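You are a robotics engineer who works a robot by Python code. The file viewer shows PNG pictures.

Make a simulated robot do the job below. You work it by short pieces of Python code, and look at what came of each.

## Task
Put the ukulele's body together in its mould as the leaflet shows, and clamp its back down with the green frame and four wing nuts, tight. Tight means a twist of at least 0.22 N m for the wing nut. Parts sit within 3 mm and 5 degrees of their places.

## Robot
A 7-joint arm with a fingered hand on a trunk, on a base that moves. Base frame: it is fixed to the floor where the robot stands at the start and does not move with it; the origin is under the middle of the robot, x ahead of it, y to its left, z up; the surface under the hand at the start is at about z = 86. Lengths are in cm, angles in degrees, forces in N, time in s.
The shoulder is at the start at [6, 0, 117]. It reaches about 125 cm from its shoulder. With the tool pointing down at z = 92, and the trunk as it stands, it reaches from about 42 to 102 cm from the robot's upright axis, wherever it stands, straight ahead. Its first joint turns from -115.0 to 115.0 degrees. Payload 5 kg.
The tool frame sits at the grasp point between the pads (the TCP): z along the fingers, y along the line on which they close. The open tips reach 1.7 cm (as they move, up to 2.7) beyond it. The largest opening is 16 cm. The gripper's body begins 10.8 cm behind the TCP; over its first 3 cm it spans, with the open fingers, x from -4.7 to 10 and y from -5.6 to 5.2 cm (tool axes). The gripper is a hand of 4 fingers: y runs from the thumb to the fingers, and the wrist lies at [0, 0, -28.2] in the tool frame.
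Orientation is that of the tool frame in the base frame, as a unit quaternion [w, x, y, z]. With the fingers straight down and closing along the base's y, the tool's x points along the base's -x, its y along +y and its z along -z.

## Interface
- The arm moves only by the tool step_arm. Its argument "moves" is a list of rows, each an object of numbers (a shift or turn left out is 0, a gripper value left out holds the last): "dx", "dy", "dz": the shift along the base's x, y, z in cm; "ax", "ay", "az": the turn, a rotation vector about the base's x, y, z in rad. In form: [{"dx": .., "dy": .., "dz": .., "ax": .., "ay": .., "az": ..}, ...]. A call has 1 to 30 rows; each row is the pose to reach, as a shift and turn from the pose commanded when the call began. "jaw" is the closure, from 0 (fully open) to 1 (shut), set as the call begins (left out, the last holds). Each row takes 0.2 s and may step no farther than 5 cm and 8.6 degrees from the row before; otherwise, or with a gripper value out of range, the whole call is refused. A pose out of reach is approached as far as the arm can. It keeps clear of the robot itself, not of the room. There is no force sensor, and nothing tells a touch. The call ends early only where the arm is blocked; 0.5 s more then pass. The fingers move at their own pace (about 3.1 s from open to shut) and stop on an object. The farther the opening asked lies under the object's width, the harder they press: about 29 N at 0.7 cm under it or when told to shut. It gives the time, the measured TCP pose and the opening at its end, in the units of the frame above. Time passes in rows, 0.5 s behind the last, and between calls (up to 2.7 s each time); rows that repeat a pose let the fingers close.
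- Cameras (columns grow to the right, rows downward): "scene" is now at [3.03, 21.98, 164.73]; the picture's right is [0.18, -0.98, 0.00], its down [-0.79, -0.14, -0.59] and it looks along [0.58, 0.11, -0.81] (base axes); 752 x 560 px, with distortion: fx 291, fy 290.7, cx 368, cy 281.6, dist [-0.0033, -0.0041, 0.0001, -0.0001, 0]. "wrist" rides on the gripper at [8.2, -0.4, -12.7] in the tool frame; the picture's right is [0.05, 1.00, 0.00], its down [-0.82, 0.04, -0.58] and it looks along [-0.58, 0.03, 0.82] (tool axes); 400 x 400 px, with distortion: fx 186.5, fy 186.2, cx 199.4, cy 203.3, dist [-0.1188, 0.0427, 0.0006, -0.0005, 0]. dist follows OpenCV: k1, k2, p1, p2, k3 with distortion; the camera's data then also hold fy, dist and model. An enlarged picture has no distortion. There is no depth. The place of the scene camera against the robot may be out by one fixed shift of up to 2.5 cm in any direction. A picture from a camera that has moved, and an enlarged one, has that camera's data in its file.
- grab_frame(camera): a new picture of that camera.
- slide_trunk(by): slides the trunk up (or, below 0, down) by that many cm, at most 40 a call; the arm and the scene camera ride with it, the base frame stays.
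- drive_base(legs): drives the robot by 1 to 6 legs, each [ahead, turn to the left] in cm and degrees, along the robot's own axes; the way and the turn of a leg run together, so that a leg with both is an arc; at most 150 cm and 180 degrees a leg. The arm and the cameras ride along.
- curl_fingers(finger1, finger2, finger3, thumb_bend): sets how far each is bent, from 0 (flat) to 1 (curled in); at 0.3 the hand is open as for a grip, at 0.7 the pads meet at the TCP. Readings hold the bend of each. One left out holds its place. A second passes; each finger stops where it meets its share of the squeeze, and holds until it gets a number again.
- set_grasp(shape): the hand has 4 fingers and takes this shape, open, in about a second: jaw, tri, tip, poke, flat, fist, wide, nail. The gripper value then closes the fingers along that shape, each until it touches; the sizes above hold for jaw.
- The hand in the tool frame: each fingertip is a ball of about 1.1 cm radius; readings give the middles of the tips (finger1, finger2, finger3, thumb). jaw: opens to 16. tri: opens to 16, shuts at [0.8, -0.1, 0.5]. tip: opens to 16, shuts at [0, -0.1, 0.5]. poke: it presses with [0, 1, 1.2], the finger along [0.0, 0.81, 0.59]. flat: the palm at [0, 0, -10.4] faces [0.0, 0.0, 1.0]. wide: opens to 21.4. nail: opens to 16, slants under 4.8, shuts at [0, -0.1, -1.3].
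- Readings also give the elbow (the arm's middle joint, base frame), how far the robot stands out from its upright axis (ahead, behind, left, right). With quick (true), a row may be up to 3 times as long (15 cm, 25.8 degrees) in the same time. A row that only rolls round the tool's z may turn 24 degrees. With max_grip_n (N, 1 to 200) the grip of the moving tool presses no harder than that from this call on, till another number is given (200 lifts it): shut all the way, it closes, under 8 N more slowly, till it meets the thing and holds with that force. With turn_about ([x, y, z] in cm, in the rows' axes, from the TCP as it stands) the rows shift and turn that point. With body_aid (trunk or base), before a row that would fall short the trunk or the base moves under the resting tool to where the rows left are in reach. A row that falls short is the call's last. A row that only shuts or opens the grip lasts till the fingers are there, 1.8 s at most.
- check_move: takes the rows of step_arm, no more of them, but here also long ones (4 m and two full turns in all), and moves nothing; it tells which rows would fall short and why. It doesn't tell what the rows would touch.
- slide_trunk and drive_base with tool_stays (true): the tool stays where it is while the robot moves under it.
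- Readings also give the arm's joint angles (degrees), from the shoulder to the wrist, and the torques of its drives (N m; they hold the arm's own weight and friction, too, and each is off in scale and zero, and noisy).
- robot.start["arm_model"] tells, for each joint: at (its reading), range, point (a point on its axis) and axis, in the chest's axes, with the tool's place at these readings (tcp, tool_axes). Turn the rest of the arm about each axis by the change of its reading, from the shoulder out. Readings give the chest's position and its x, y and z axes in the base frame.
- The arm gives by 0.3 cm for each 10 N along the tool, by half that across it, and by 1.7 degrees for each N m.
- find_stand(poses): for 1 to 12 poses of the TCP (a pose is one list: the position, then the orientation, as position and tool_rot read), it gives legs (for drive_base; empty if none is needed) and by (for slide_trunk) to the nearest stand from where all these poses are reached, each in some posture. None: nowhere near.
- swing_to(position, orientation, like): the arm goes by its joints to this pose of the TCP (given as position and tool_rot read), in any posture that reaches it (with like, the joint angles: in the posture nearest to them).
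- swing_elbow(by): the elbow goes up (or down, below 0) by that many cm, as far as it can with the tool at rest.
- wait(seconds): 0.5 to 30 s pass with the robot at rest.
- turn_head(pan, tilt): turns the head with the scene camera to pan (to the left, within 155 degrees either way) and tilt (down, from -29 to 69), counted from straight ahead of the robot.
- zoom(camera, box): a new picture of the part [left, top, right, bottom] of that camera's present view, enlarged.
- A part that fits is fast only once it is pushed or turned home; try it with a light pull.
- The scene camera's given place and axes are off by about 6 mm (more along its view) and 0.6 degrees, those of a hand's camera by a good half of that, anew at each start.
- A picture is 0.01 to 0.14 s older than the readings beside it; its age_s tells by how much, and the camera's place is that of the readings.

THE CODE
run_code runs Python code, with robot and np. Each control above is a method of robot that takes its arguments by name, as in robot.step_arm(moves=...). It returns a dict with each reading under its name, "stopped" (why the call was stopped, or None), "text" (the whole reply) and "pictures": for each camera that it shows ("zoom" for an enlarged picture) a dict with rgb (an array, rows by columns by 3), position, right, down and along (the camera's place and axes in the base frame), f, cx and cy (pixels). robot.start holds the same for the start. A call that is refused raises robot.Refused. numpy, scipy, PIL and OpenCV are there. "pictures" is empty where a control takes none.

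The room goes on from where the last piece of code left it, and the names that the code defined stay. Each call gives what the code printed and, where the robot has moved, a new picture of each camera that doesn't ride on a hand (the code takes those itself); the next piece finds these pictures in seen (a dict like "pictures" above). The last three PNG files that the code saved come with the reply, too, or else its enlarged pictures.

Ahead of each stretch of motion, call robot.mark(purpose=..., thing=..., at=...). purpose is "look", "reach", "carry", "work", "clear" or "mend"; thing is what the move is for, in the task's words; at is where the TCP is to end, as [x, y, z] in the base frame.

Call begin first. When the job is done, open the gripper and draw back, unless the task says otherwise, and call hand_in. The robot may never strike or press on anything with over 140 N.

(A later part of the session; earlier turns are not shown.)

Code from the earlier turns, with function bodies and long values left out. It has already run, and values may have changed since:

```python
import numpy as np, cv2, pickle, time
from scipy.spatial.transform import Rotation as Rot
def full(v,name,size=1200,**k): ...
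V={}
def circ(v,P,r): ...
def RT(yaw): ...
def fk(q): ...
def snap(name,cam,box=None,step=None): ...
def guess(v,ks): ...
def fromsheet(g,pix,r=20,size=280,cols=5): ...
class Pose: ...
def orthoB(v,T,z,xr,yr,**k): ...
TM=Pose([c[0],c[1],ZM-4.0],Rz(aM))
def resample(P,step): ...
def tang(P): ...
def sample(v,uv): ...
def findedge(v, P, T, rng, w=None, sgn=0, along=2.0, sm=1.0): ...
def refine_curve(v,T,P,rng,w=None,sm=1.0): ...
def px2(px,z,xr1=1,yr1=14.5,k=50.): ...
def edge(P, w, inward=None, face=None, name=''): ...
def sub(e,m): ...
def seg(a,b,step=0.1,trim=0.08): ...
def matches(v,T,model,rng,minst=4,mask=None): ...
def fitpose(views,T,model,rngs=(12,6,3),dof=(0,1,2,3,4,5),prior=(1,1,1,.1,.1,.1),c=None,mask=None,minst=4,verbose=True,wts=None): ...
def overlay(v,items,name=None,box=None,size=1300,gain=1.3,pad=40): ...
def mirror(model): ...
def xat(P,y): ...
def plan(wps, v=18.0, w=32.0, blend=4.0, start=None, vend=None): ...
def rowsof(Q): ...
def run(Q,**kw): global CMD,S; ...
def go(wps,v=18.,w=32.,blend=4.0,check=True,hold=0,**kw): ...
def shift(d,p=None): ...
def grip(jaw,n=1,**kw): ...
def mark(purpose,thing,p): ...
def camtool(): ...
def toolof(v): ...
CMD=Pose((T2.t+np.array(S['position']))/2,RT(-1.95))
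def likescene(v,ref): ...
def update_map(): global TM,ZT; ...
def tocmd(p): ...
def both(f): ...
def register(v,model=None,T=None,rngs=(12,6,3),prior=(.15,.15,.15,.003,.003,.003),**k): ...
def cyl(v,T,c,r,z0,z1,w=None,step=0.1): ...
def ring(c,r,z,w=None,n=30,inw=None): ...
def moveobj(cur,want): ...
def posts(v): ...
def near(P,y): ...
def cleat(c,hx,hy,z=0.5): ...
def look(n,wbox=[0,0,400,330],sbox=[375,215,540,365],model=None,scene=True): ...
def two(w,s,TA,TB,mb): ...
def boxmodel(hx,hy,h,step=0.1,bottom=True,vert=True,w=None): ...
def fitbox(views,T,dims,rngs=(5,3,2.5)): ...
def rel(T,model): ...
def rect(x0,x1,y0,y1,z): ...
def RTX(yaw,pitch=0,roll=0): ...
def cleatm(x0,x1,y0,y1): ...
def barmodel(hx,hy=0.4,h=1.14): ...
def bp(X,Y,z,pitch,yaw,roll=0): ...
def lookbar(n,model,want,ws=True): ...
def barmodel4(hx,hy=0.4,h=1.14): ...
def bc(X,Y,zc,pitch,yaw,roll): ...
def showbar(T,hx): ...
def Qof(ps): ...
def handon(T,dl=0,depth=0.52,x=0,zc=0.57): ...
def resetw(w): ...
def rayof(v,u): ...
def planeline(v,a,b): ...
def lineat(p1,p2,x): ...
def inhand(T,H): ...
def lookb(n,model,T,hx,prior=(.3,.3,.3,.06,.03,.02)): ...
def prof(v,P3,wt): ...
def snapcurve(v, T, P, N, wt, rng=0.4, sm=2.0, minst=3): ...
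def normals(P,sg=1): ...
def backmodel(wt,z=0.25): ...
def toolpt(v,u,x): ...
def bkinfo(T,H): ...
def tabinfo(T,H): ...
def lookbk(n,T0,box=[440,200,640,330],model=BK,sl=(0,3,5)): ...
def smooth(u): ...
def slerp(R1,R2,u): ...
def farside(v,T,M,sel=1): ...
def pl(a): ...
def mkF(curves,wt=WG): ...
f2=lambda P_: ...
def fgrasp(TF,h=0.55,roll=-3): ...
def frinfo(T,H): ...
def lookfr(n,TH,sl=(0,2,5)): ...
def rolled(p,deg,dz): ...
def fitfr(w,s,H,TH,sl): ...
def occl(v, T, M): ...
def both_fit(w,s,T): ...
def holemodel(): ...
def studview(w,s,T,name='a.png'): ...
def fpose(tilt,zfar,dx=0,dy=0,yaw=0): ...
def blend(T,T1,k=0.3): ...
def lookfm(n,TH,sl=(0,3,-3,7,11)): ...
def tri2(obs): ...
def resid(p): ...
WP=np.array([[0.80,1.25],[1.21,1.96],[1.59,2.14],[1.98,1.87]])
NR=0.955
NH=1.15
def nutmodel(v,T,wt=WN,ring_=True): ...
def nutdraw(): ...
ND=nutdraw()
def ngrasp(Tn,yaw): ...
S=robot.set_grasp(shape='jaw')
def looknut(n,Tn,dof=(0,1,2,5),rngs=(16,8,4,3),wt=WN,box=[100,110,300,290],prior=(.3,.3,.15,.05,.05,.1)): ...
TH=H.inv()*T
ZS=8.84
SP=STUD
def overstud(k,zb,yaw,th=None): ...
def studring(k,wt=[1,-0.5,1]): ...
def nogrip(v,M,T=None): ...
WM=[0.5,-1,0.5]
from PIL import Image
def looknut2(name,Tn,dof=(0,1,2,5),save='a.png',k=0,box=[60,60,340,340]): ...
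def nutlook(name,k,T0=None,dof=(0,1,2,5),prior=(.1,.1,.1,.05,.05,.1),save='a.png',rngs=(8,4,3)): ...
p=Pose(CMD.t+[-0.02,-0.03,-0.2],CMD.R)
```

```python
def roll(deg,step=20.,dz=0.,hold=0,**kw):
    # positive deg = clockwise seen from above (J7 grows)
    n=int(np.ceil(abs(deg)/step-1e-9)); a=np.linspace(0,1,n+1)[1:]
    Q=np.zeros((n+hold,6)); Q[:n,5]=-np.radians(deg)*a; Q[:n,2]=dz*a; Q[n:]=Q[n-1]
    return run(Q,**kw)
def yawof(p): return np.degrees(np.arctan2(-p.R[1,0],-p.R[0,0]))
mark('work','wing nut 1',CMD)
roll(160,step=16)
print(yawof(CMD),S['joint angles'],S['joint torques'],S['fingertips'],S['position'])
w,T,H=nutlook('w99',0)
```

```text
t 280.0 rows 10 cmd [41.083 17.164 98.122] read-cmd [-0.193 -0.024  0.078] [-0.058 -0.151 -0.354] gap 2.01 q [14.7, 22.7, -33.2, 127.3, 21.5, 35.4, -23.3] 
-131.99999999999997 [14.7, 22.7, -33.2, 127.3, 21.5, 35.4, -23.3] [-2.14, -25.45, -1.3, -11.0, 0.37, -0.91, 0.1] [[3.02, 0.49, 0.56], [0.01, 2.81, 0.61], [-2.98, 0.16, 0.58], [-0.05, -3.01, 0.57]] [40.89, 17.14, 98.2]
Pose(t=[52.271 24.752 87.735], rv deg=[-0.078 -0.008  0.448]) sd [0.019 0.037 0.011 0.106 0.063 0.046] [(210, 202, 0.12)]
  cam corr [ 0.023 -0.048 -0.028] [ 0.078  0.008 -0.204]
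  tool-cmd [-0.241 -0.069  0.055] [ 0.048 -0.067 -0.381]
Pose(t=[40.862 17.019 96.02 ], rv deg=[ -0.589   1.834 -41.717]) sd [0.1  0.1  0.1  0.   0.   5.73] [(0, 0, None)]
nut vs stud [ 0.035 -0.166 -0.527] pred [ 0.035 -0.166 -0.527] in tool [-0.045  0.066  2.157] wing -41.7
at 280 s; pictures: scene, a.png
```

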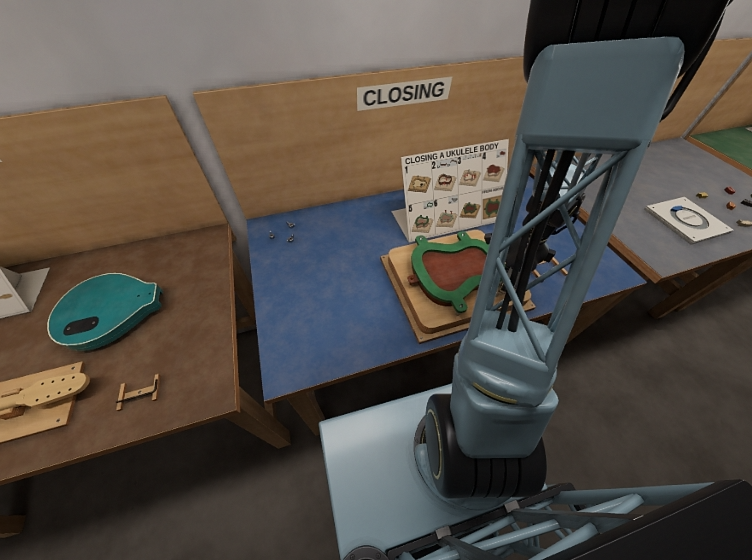

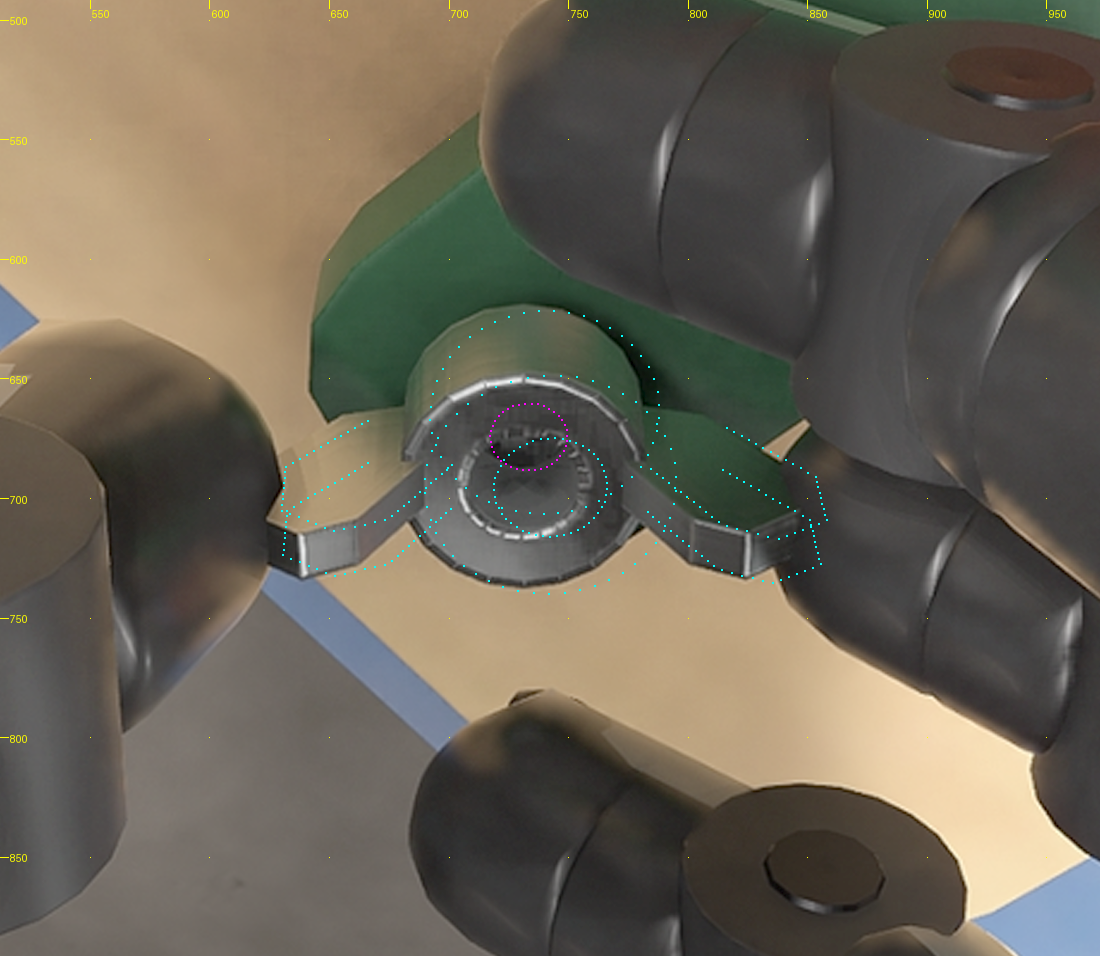

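```python
for i in range(4):
    r=robot.grab_frame(camera='wrist'); print([k for k in r.keys()] if i==0 else '', r.get('t'), r.get('joint torques'), r.get('position'))
print(r['text'])
r=robot.check_move(moves=[{'az':-0.1}]); print(r.keys(), r['text'])
```

```text
['stopped', 'text', 'taken', 'pictures'] None None None
 None None None
 None None None
 None None None
taken
dict_keys(['stopped', 'text', 'every row is in reach', 'fingertips at the last pose, as now bent (base frame)', 'pictures']) every row is in reach
fingertips at the last pose, as now bent (base frame): [[43.5, 18.8, 97.7], [42.8, 15.1, 97.6], [38.9, 15.0, 97.7], [38.9, 19.4, 97.7]]
at 280 s; pictures: scene
```

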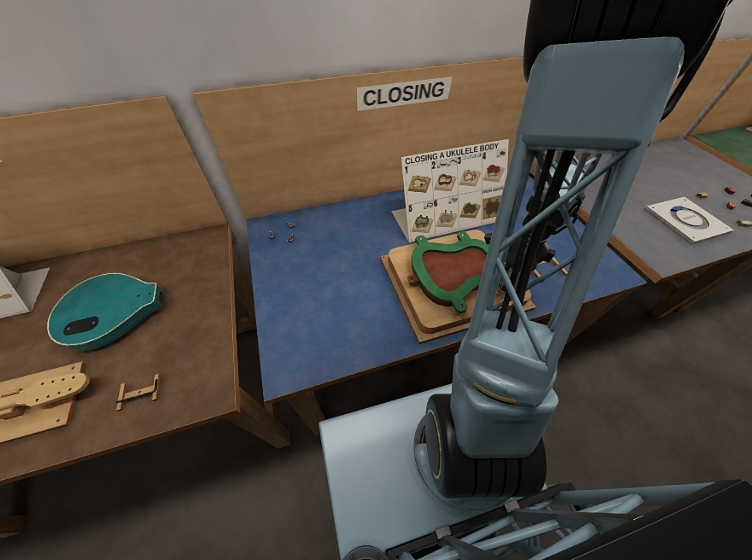

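```python
import cv2
from scipy.ndimage import map_coordinates, gaussian_filter
from scipy.optimize import minimize
def nutpts(c):
    P=[];D=[]
    def seg(a,b,n):
        u=np.linspace(0.12,0.88,n)[:,None]; a=np.array(a,float); b=np.array(b,float); P.append(a+(b-a)*u); D.append(np.tile((b-a)/np.linalg.norm(b-a),(n,1)))
    for sx in (1,-1):
        for k in range(3):
            a,b=WP[k],WP[k+1]; n=np.array([-(b[1]-a[1])*sx,0,(b[0]-a[0])]); n=n/np.linalg.norm(n); mid=np.array([sx*(a[0]+b[0])/2,0,(a[1]+b[1])/2]); d=(c-mid)/np.linalg.norm(c-mid)
            for sy in (1,-1):
                if n@d>0.1 or sy*d[1]>0.1: seg([sx*a[0],sy*0.19,a[1]],[sx*b[0],sy*0.19,b[1]],[10,6,6][k])
            if k>0 and n@d>0.1: seg([sx*a[0],-0.19,a[1]],[sx*a[0],0.19,a[1]],5)
    ac=np.arctan2(c[1],c[0])
    for (r,z,a) in ((NR,NH-0.05,ac+np.pi+np.radians(np.linspace(-80,80,40))),(NR,0.03,ac+np.radians(np.linspace(-80,80,40)))):
        Pp=np.c_[r*np.cos(a),r*np.sin(a),np.full(len(a),z)]; tt=-Pp[:,1]/(c[1]-Pp[:,1]+1e-9); X=Pp+(c-Pp)*tt[:,None]
        hid=((tt>0)&(abs(X[:,0])>0.55)&(abs(X[:,0])<2.3)&(X[:,2]<2.5))|(abs(Pp[:,1])<0.3)
        P.append(Pp[~hid]); D.append(np.c_[-np.sin(a),np.cos(a),0*a][~hid])
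    for s in (1,-1):
        a=ac+s*np.radians(86); q=np.array([NR*np.cos(a),NR*np.sin(a)])
        if abs(q[1])>0.45: seg([q[0],q[1],0.1],[q[0],q[1],1.0],8)
    return np.vstack(P),np.vstack(D)
def gradimg(v,s):
    I=np.sqrt(v.img.astype(np.float32)+8); return [cv2.Sobel(cv2.GaussianBlur(I,(0,0),s),cv2.CV_32F,a,b,ksize=3)/8 for a,b in((1,0),(0,1))]
def nutscore(v,G,T,PD=None):
    P,D=PD if PD is not None else nutpts(T.inv()(v.pos)); u=v.proj(T(P)); d=v.proj(T(P+0.05*D))-u; d/=np.linalg.norm(d,axis=1)[:,None]+1e-9
    m=u.astype(np.float32).reshape(-1,1,2)
    gx=np.stack([map_coordinates(G[0][...,c],[u[:,1],u[:,0]],order=1) for c in range(3)],1); gy=np.stack([map_coordinates(G[1][...,c],[u[:,1],u[:,0]],order=1) for c in range(3)],1)
    g=np.linalg.norm(gx*(-d[:,1:2])+gy*d[:,0:1],axis=1); return np.mean(np.sqrt(g+0.02))
def Tnut(k,dz,ang,dx=0,dy=0): return Pose(TM(SP[k]+[dx,dy,ZS+dz]),Rot.from_euler('z',ang,degrees=True).as_matrix())
def fitnut(v,k,dz0,ang0,dang=12,show='a.png',rz=0.3):
    # unknowns: height, sideways (across the view), wing angle
    a=v.pos-TM(SP[k]+[0,0,ZS]); s=np.array([-a[1],a[0],0]); s/=np.linalg.norm(s)
    mk=lambda x: Pose(TM(SP[k]+[0,0,ZS+x[0]])+s*x[1],Rot.from_euler('z',x[2]*20,degrees=True).as_matrix())
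    G=gradimg(v,2.0); best=[]
    for an in np.arange(ang0-dang,ang0+dang+.1,4):
        PD=nutpts(mk([dz0,0,an/20]).inv()(v.pos))
        for z in np.arange(dz0-rz,dz0+rz+.01,0.1):
            for y in np.arange(-0.15,0.151,0.05): best.append((nutscore(v,G,mk([z,y,an/20]),PD),z,y,an/20))
    x=np.array(max(best)[1:])
    for sg in (2.0,1.0):
        G=gradimg(v,sg); PD=nutpts(mk(x).inv()(v.pos))
        x=minimize(lambda x:-nutscore(v,G,mk(x),PD),x,method='Nelder-Mead',options=dict(initial_simplex=x+np.vstack([np.zeros(3),np.eye(3)*0.04]),xatol=1e-3,fatol=1e-5)).x
    T=mk(x); H=toolof(v); rel_=(x[2]*20-yawof(H)-90+90)%180-90
    print('nut dz %.3f side %.3f wing %.1f (vs hand y %.1f) in tool'%(x[0],x[1],x[2]*20,rel_),(H.inv()*T).t.round(3),'score %.3f'%nutscore(v,G,T))
    if show:
        u=v.proj(T([0,0,1])); P,_=nutpts(T.inv()(v.pos)); overlay(v,[(T,[edge(P,[1,1,1],np.tile([0,0,1.],(len(P),1)))]),(TM,studring(k))],show,box=[u[0]-230,u[1]-200,u[0]+230,u[1]+200],size=1000,gain=1.5)
    return T,x[0],x[2]*20
for nm,an in (('w95',118),('w96',118),('w97',118),('w98',118),('w99',-42)):
    fitnut(V[nm],0,{'w95':.24,'w96':-.18,'w97':-.34}.get(nm,-0.5),an,show={'w98':'a.png','w99':'b.png'}.get(nm))
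```

```text
nut dz 0.200 side -0.042 wing 118.1 (vs hand y 0.4) in tool [-0.022  0.059  2.195] score 1.202
nut dz -0.188 side 0.011 wing 118.1 (vs hand y 0.4) in tool [-0.01   0.056  2.174] score 1.246
nut dz -0.247 side -0.084 wing 118.0 (vs hand y 0.3) in tool [0.05  0.057 2.065] score 1.132
nut dz -0.368 side -0.020 wing 117.7 (vs hand y -0.0) in tool [0.054 0.042 2.003] score 1.207
nut dz -0.430 side 0.055 wing -39.7 (vs hand y 2.7) in tool [ 0.05  -0.127  2.06 ] score 1.143
at 280 s; pictures: a.png, b.png
```

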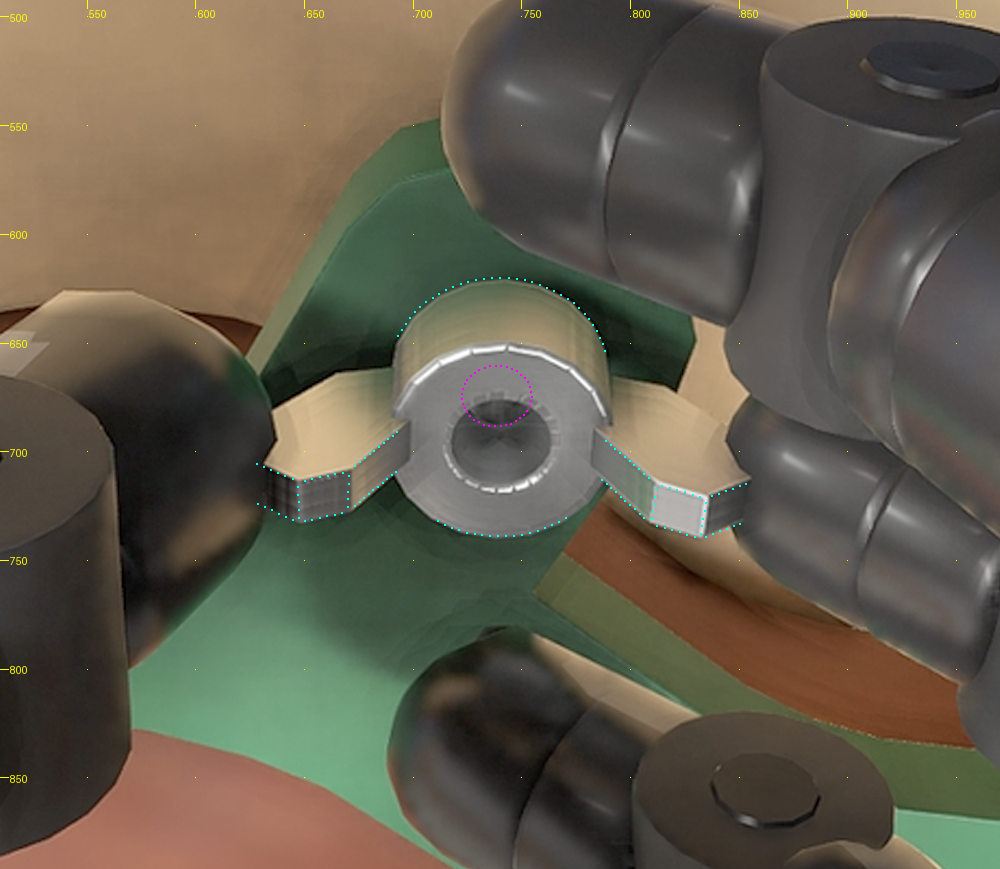

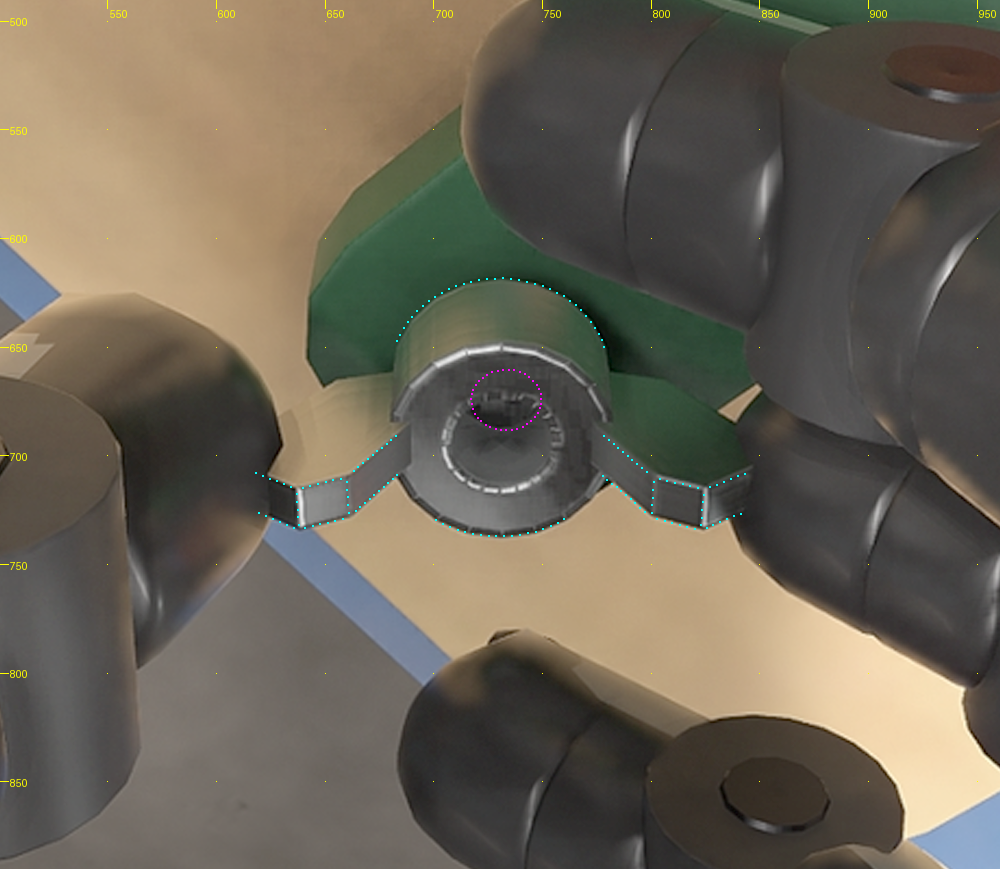

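```python
mark('work','wing nut 1',Pose(CMD.t+[0,0,-0.07],CMD.R))
try:
    roll(200,step=20,dz=-0.07)
except robot.Refused as e:
    print('refused',e); roll(200,step=20,dz=-0.07,quick=True)
print(yawof(CMD),S['joint angles'],S['joint torques'],S['fingertips'],S['position'],S["joints allow a turn about the tool's z of"])
w,H=looknut2('w100',None); Tn,dzn,an=fitnut(w,0,-0.55,yawof(CMD)+90)
```

```text
t 282.5 rows 10 cmd [41.083 17.164 98.052] read-cmd [-0.253 -0.084  0.118] [-0.334 -0.083 -0.094] gap 1.94 q [-15.5, 48.2, -76.4, 127.5, 59.9, 56.7, 142.5] 
28.00000000000002 [-15.5, 48.2, -76.4, 127.5, 59.9, 56.7, 142.5] [-0.84, -26.57, -11.34, -7.25, -0.02, 0.09, 0.14] [[3.02, 0.49, 0.56], [-0.04, 3.1, 0.58], [-2.98, 0.16, 0.58], [0.02, -2.91, 0.35]] [40.83, 17.08, 98.17] [40.0, -360.0]
Pose(t=[52.178 24.674 87.804], rv deg=[0.149 0.115 0.375]) sd [0.016 0.027 0.017 0.058 0.049 0.031] [(282, 268, 0.09)]
  cam corr [ 0.042  0.143 -0.103] [-0.148 -0.115 -0.131]
  tool-cmd [-0.191  0.006  0.011] [-0.315 -0.157 -0.179]
nut dz -0.499 side -0.025 wing 121.7 (vs hand y 3.9) in tool [0.052 0.082 2.015] score 1.182
at 282 s; pictures: scene, a.png
```

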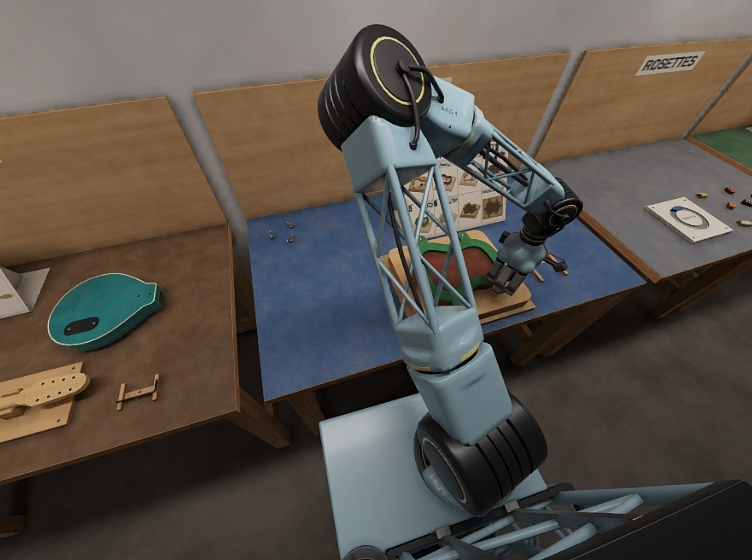

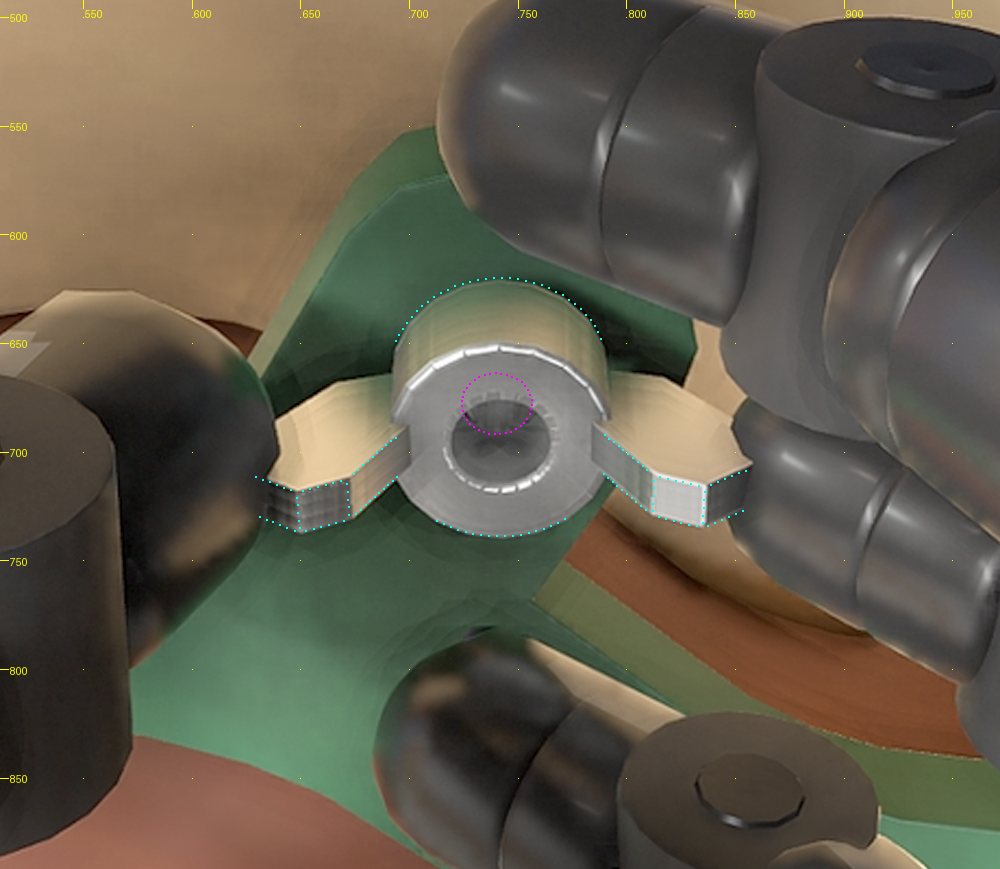

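```python
OFFS={0:np.array([-0.21,-0.01,0.03])}
def axis(k): return TM(SP[k]+[0,0,ZS])
def orbitposes(k,phi,rho,yaw,z,tip):
    out=[]
    for a,r,y,zz in np.broadcast(phi,rho,yaw,z):
        R=RT(y); c=axis(k)+r*np.array([np.cos(np.radians(a)),np.sin(np.radians(a)),0]); t=c-R@[tip[0],tip[1],0]-OFFS[k]; t[2]=zz; out.append(Pose(t,R))
    return out
mark('work','wing nut 1',CMD)
grip(0.675,1)
print(S['fingertips'],S['finger_gap'],S['t'])
w,H=looknut2('w101',None); Tn,dzn,an=fitnut(w,0,-0.5,121.7)
```

```text
t 284.4 rows 1 cmd [41.083 17.164 98.052] read-cmd [-0.223 -0.064  0.098] [-0.306 -0.194  0.128] gap 5.41 q [-15.5, 48.1, -76.4, 127.5, 59.8, 56.7, 142.2] 
tips [[3.07, 3.61, 0.61], [0.06, 4.09, 0.75], [-2.99, 3.65, 0.68], [-0.02, -4.03, 0.38]] bend [0.57, 0.55, 0.57, 0.56]
[[3.07, 3.61, 0.61], [0.06, 4.09, 0.75], [-2.99, 3.65, 0.68], [-0.02, -4.03, 0.38]] 5.41 284.4
Pose(t=[52.244 24.611 87.805], rv deg=[0.09  0.034 0.049]) sd [0.013 0.021 0.015 0.043 0.043 0.034] [(385, 371, 0.15)]
  cam corr [ 0.078  0.076 -0.09 ] [-0.09  -0.035  0.195]
  tool-cmd [-0.184  0.003  0.008] [-0.243 -0.132  0.259]
nut dz -0.508 side -0.024 wing 121.6 (vs hand y 3.3) in tool [0.057 0.083 2.021] score 1.109
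at 284 s; pictures: scene, a.png
```

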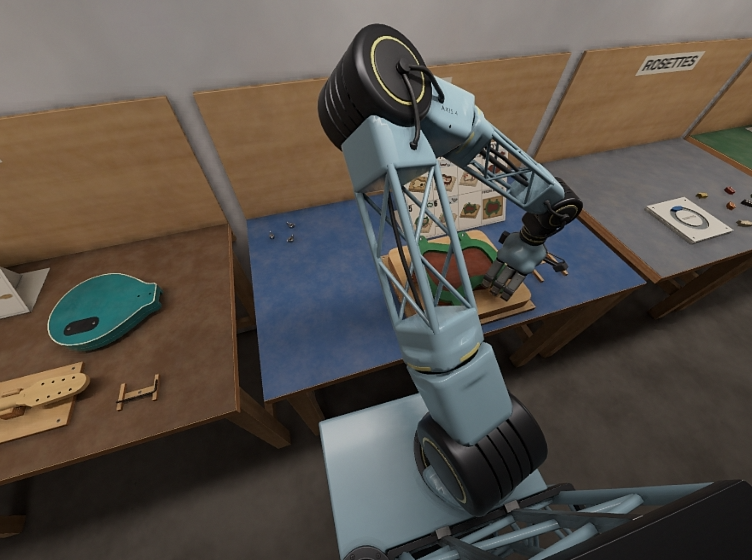

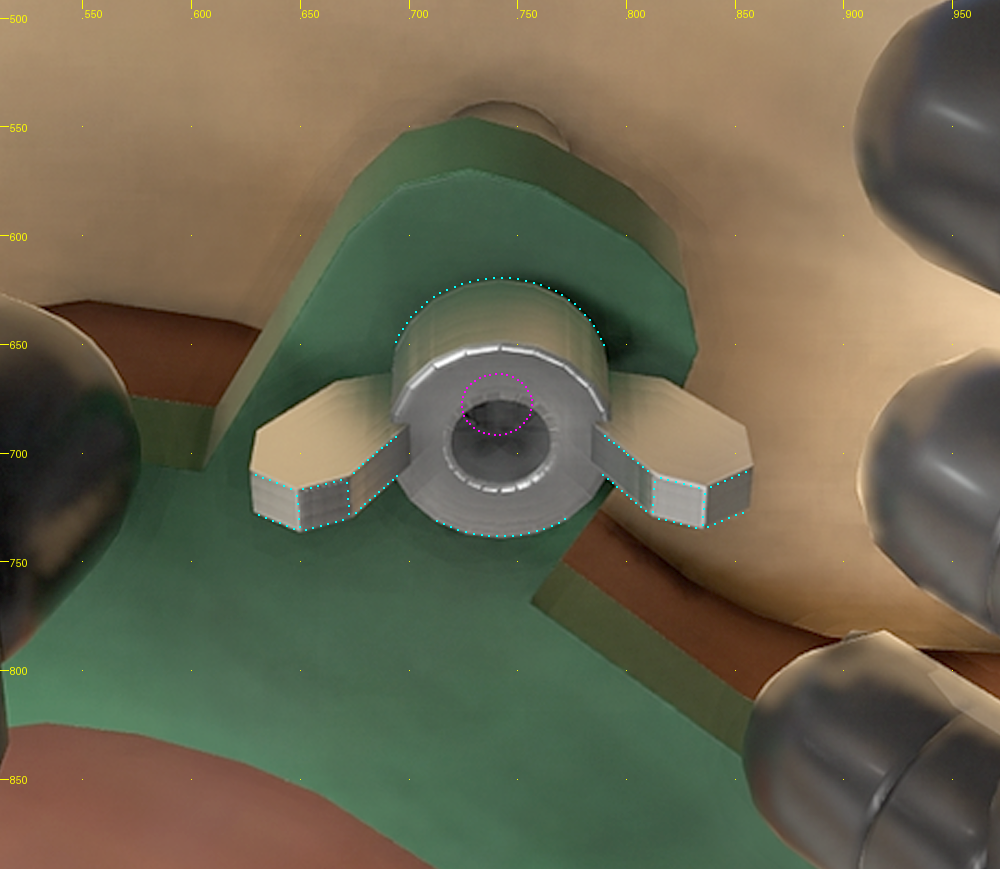

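```python
n=17
i=np.arange(1,n+1); phi0=298.; phi=phi0-502*i/n
rho=np.interp(phi0-phi,[0,30,60,90,999],[4.0,3.35,2.65,2.3,2.3]); yaw=28+8.3*i; z=CMD.t[2]-0.06*i/n
ps=orbitposes(0,phi,rho,yaw,z,[0,-3.95])
Q=Qof(ps); print(np.linalg.norm(np.diff(np.vstack([np.zeros(6),Q])[:,:3],axis=0),axis=1).round(2))
print(robot.check_move(moves=rowsof(Q))['text'][:200])
mark('work','wing nut 1',ps[-1])
run(Q)
print(yawof(CMD),S['joint angles'],S['joint torques'],S['fingertips'])
w,H=looknut2('w102',None); Tn,dzn,an=fitnut(w,0,-0.62,phi[-1]-34,dang=28)
tp=H(np.array(S['fingertips'][3]))-axis(0); print('thumb polar',np.hypot(*tp[:2]),np.degrees(np.arctan2(tp[1],tp[0])),tp[2]-dzn, phi[-1])
```

```text
[2.48 1.86 1.25 0.89 0.62 0.72 1.07 1.42 1.66 1.74 1.66 1.43 1.09 0.73 0.61 0.88 1.25]
every row is in reach
fingertips at the last pose, as now bent (base frame): [[40.3, 10.1, 97.5], [37.3, 10.2, 97.4], [34.4, 11.3, 97.4], [38.8, 18.1, 97.7]]
t 288.3 rows 17 cmd [38.188 14.252 97.992] read-cmd [-0.308  0.018  0.058] [ 0.114 -0.011  0.345] gap 4.98 q [8.1, 27.1, -47.2, 127.0, 32.5, 38.5, 20.2] 
169.1 [8.1, 27.1, -47.2, 127.0, 32.5, 38.5, 20.2] [-2.37, -23.41, -3.38, -8.95, 0.21, 0.56, 0.19] [[3.07, 3.61, 0.61], [-0.02, 3.68, 0.73], [-2.99, 3.65, 0.68], [-0.02, -3.57, 0.42]]
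Pose(t=[52.276 24.827 87.68 ], rv deg=[0.003 0.118 0.247]) sd [0.026 0.025 0.017 0.077 0.096 0.035] [(176, 175, 0.14)]
  cam corr [-0.03  -0.112  0.015] [-0.003 -0.118 -0.004]
  tool-cmd [-0.3   -0.148  0.079] [ 0.054 -0.124  0.169]
nut dz -0.510 side 0.014 wing -241.3 (vs hand y 39.5) in tool [ 2.315 -3.584  2.044] score 0.956
thumb polar 2.332319284314287 169.36359789991278 1.6191053762690708 -204.0
at 289 s; pictures: scene, a.png
```

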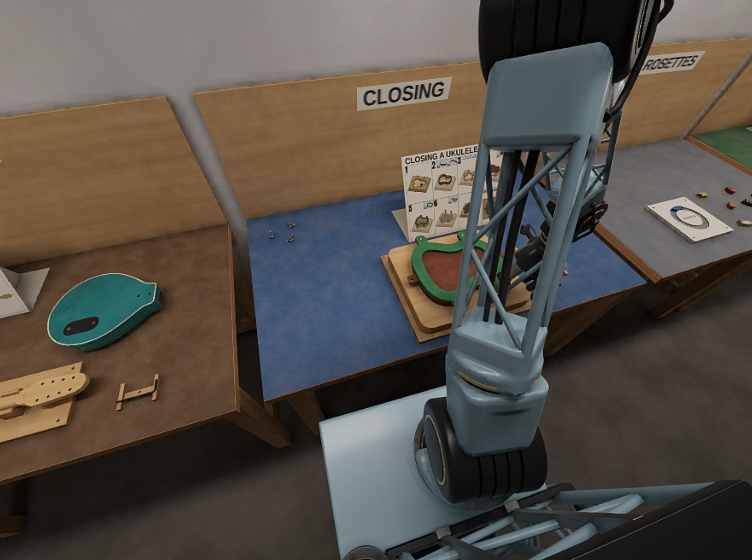

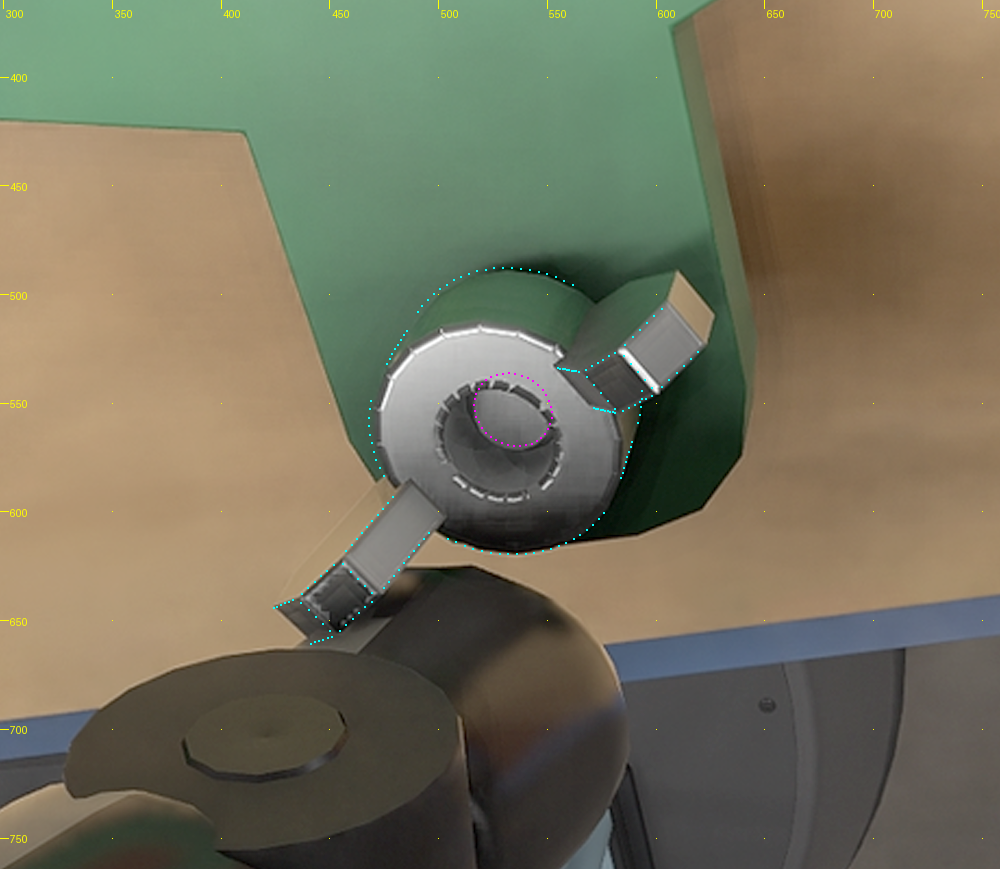

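```python
def ring(r,z,n=60): a=np.linspace(0,2*np.pi,n); return edge(np.c_[r*np.cos(a),r*np.sin(a),np.full(n,z)],[1,1,1],-np.c_[np.cos(a),np.sin(a),0*a])
ims=[]
for nm in ('w98','w101','w102'):
    v=V[nm]; u=v.proj(axis(0)+[0,0,0.4]); x0,y0=int(u[0]-70),int(u[1]-75)
    im=cv2.resize(v.img[y0:y0+140,x0:x0+140],None,fx=4,fy=4,interpolation=cv2.INTER_CUBIC); im=(255*(im/255.)**0.6).astype(np.uint8); ims.append(im); print(nm,x0,y0,v.pos-axis(0))
Image.fromarray(np.hstack(ims)).save('a.png')
full(w,'b.png',size=1100)
```

```text
w98 668 610 [-7.189 -4.486 14.568]
w101 670 613 [-7.179 -4.498 14.447]
w102 459 487 [ 5.5   -4.112 14.473]
at 289 s; pictures: a.png, b.png
```

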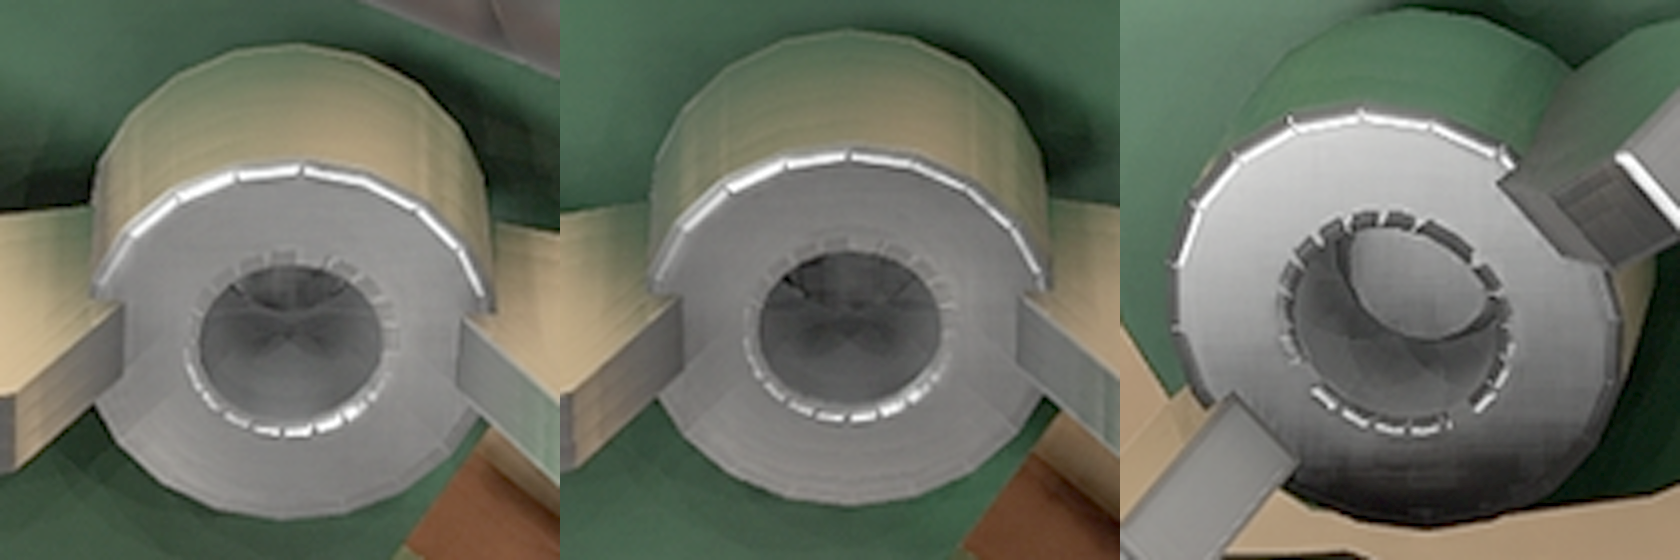

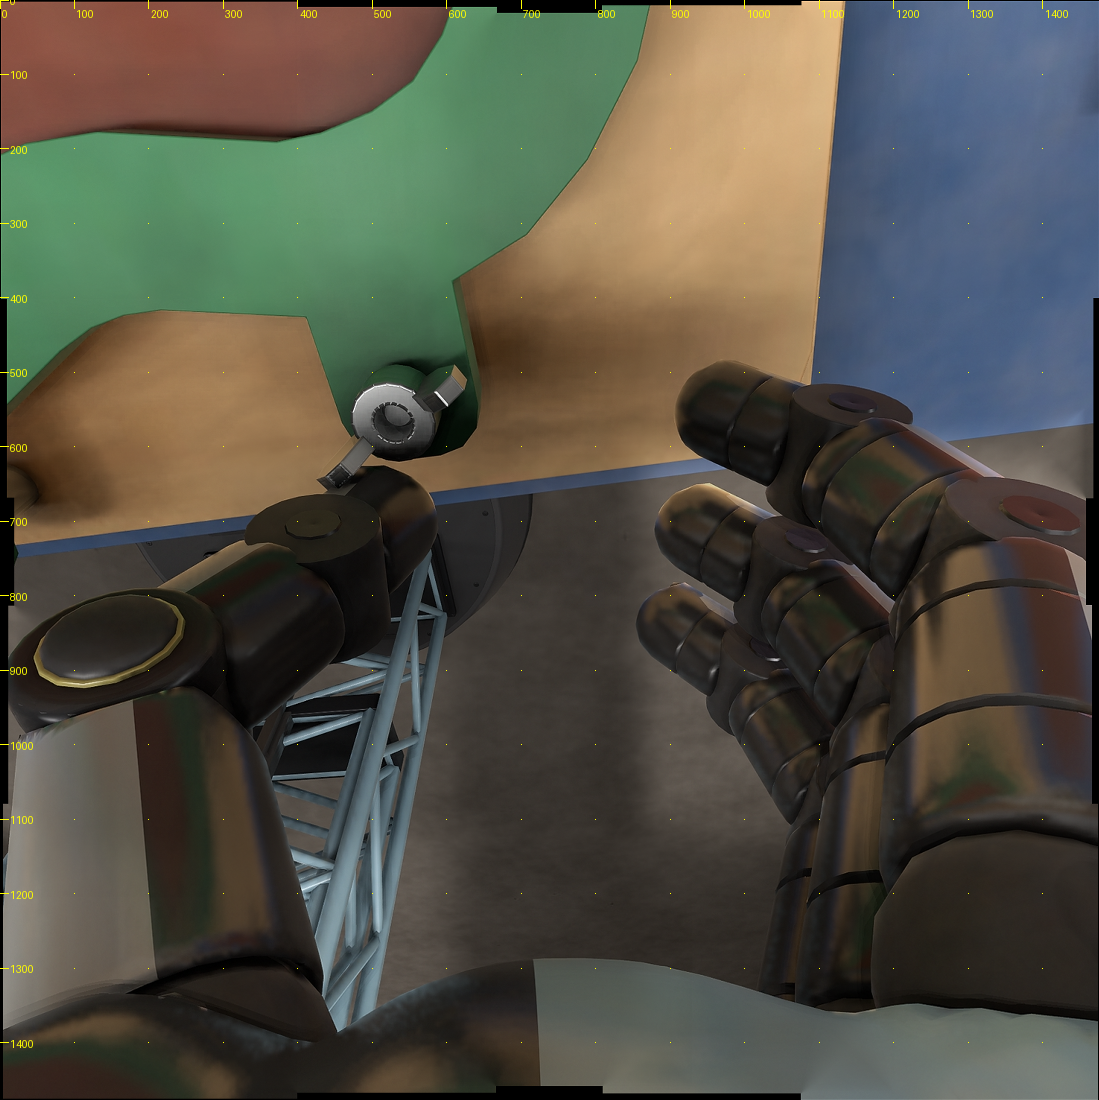

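```python
def circ(c,r,a): return c+np.c_[r*np.cos(a),r*np.sin(a),0*a], np.c_[-np.sin(a),np.cos(a),0*a]
I4=Pose(np.zeros(3),np.eye(3))
def boredepth(v,k,dz0,show=None,rb=0.42,rs=0.3):
    G=gradimg(v,0.8); c0=axis(k)+[0,0,dz0+NH]; d=v.pos-c0; ac=np.arctan2(d[1],d[0]); a=np.linspace(0,2*np.pi,60,endpoint=False); ao=np.r_[ac+np.radians(np.linspace(-45,45,20))]
    def sc(x):
        c=c0+[x[0],x[1],0]; return nutscore(v,G,I4,circ(c,x[2],a))
    b=max((sc([x,y,rb]),x,y) for x in np.arange(-.16,.161,.02) for y in np.arange(-.16,.161,.02))
    x=minimize(lambda x:-sc([x[0],x[1],rb]),[b[1],b[2]],method='Nelder-Mead',options=dict(initial_simplex=np.array(b[1:])+np.vstack([np.zeros(2),np.eye(2)*0.01]),xatol=1e-4)).x
    c=c0+[x[0],x[1],0]; tn=np.hypot(*d[:2])/d[2]; ds=np.arange(0.2,0.95,0.005); s=[]
    for dd in ds:
        P,D=circ(c-[0,0,dd],rs,ac+np.pi+np.radians(np.linspace(-60,60,30))); X=P+(v.pos-P)*((c[2]-P[:,2])/(v.pos[2]-P[:,2]))[:,None]; ok=np.linalg.norm(X-c,axis=1)<rb-0.06
        s.append(nutscore(v,G,I4,(P[ok],D[ok])) if ok.sum()>5 else 0)
    s=np.array(s); dd=ds[s.argmax()]; print('stud tip %.3f under the nut top -> nut dz %.3f'%(dd,dd-NH),'score',s.max().round(2),np.median(s).round(2),'shift',x.round(3))
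    u=v.proj(c); x0,y0=int(u[0]-45),int(u[1]-45); im=cv2.resize(v.img[y0:y0+90,x0:x0+90],None,fx=6,fy=6,interpolation=cv2.INTER_CUBIC); im=(255*(im/255.)**0.6).astype(np.uint8).copy()
    for P,col in ((circ(c,rb,a[::2])[0],(0,255,255)),(circ(c-[0,0,dd],rs,a[::3])[0],(255,0,255))):
        for q in (v.proj(P)-[x0,y0]+0.5)*6-0.5: cv2.circle(im,(int(round(q[0])),int(round(q[1]))),1,col,-1)
    if show: Image.fromarray(im).save(show)
    return dd-NH,im
ims=[boredepth(V[nm],0,z)[1] for nm,z in (('w97',-.25),('w98',-.37),('w99',-.43),('w100',-.5),('w101',-.5),('w102',-.6))]
Image.fromarray(np.vstack([np.hstack(ims[:3]),np.hstack(ims[3:])])).save('a.png')
```

```text
stud tip 0.880 under the nut top -> nut dz -0.270 score 1.04 0.58 shift [-0.041  0.064]
stud tip 0.810 under the nut top -> nut dz -0.340 score 0.74 0.52 shift [-0.015  0.012]
stud tip 0.790 under the nut top -> nut dz -0.360 score 0.94 0.5 shift [-0.058  0.036]
stud tip 0.205 under the nut top -> nut dz -0.945 score 0.6 0.49 shift [-0.021  0.015]
stud tip 0.225 under the nut top -> nut dz -0.925 score 0.57 0.45 shift [-0.025  0.01 ]
stud tip 0.585 under the nut top -> nut dz -0.565 score 1.08 0.55 shift [-0.018  0.045]
at 289 s; pictures: a.png
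```

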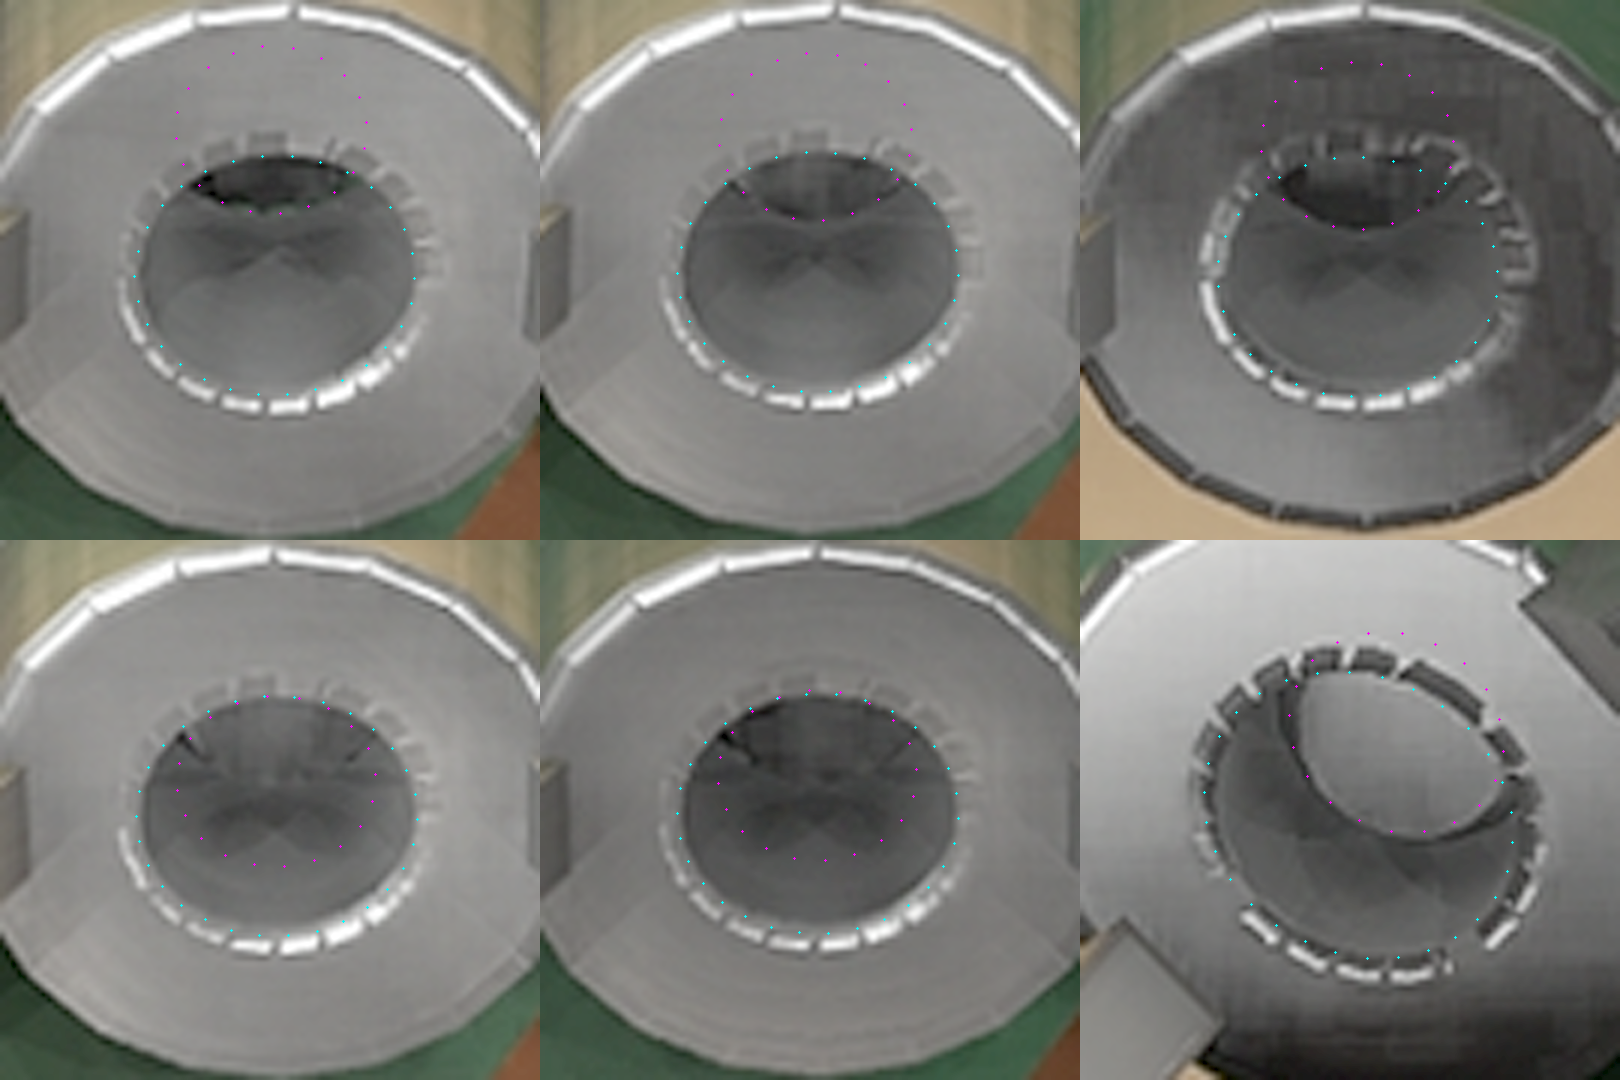

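```python
y0=169.1; n1=13; n2=11
i=np.arange(1,n1+1); phi1=167-(167-(105-360+35))*i/n1
j=np.arange(1,n2+1)/n2; s=0.5-0.5*np.cos(np.pi*j); phi2=phi1[-1]+(285-360-phi1[-1])*s
rho2=np.interp(s,[0,0.35,0.6,0.8,1],[2.3,2.6,3.2,3.6,3.65])
phi=np.r_[phi1,phi2]; rho=np.r_[np.full(n1,2.3),rho2]; yaw=y0+(374-y0)*np.arange(1,n1+n2+1)/(n1+n2)
z=CMD.t[2]+np.r_[-0.13*i/n1,np.full(n2,-0.13)]
OFFS[0]=np.array([-0.24,-0.03,0.03])
ps=orbitposes(0,phi,rho,yaw,z,[0,-3.65])
Q=Qof(ps); Q[:,3:]=0; Q[:,5]=np.radians(yaw-y0)
print(np.linalg.norm(np.diff(np.vstack([np.zeros(6),Q])[:,:3],axis=0),axis=1).round(2),ps[-1].t)
print(robot.check_move(moves=rowsof(Q))['text'][:100])
mark('work','wing nut 1',ps[-1])
run(Q)
print(yawof(CMD),S['joint angles'],S['joint torques'],S['fingertips'],S["joints allow a turn about the tool's z of"])
w,H=looknut2('w103',None); Tn,dzn,an=fitnut(w,0,-0.72,105,dang=28); boredepth(w,0,dzn,'b.png')
```

```text
[1.36 1.67 1.72 1.61 1.35 1.   0.69 0.69 1.   1.35 1.61 1.72 1.67 0.5  0.5  0.57 0.62 0.73 0.8  0.72 0.56 0.31 0.05 0.36] [41.128 17.231 97.862]
every row is in reach
fingertips at the last pose, as now bent (base frame): [[37.2, 20.0, 97.3], [4
t 293.9 rows 24 cmd [41.128 17.231 97.862] read-cmd [-0.128 -0.001 -0.012] [0.1   0.128 0.009] gap 5.16 q [46.1, 19.9, 3.3, 127.5, -2.3, 32.7, -147.0] 
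13.99999999999999 [46.1, 19.9, 3.3, 127.5, -2.3, 32.7, -147.0] [-1.32, -25.98, 1.23, -10.19, 0.15, 0.19, 0.25] [[3.07, 3.61, 0.61], [-0.02, 3.68, 0.73], [-2.99, 3.65, 0.68], [-0.01, -3.84, 0.33]] [360.0, -80.0]
Pose(t=[52.286 24.622 87.851], rv deg=[0.17  0.066 0.268]) sd [0.014 0.024 0.02  0.052 0.049 0.035] [(354, 319, 0.13)]
  cam corr [-0.022  0.168 -0.137] [-0.17  -0.066 -0.024]
  tool-cmd [-0.213  0.081 -0.089] [-0.12  -0.002 -0.02 ]
nut dz -0.761 side -0.014 wing 124.5 (vs hand y 20.6) in tool [ 0.117 -0.083  1.988] score 1.098
stud tip 0.435 under the nut top -> nut dz -0.715 score 0.74 0.38 shift [-0.012  0.013]
at 294 s; pictures: scene, a.png, b.png
```

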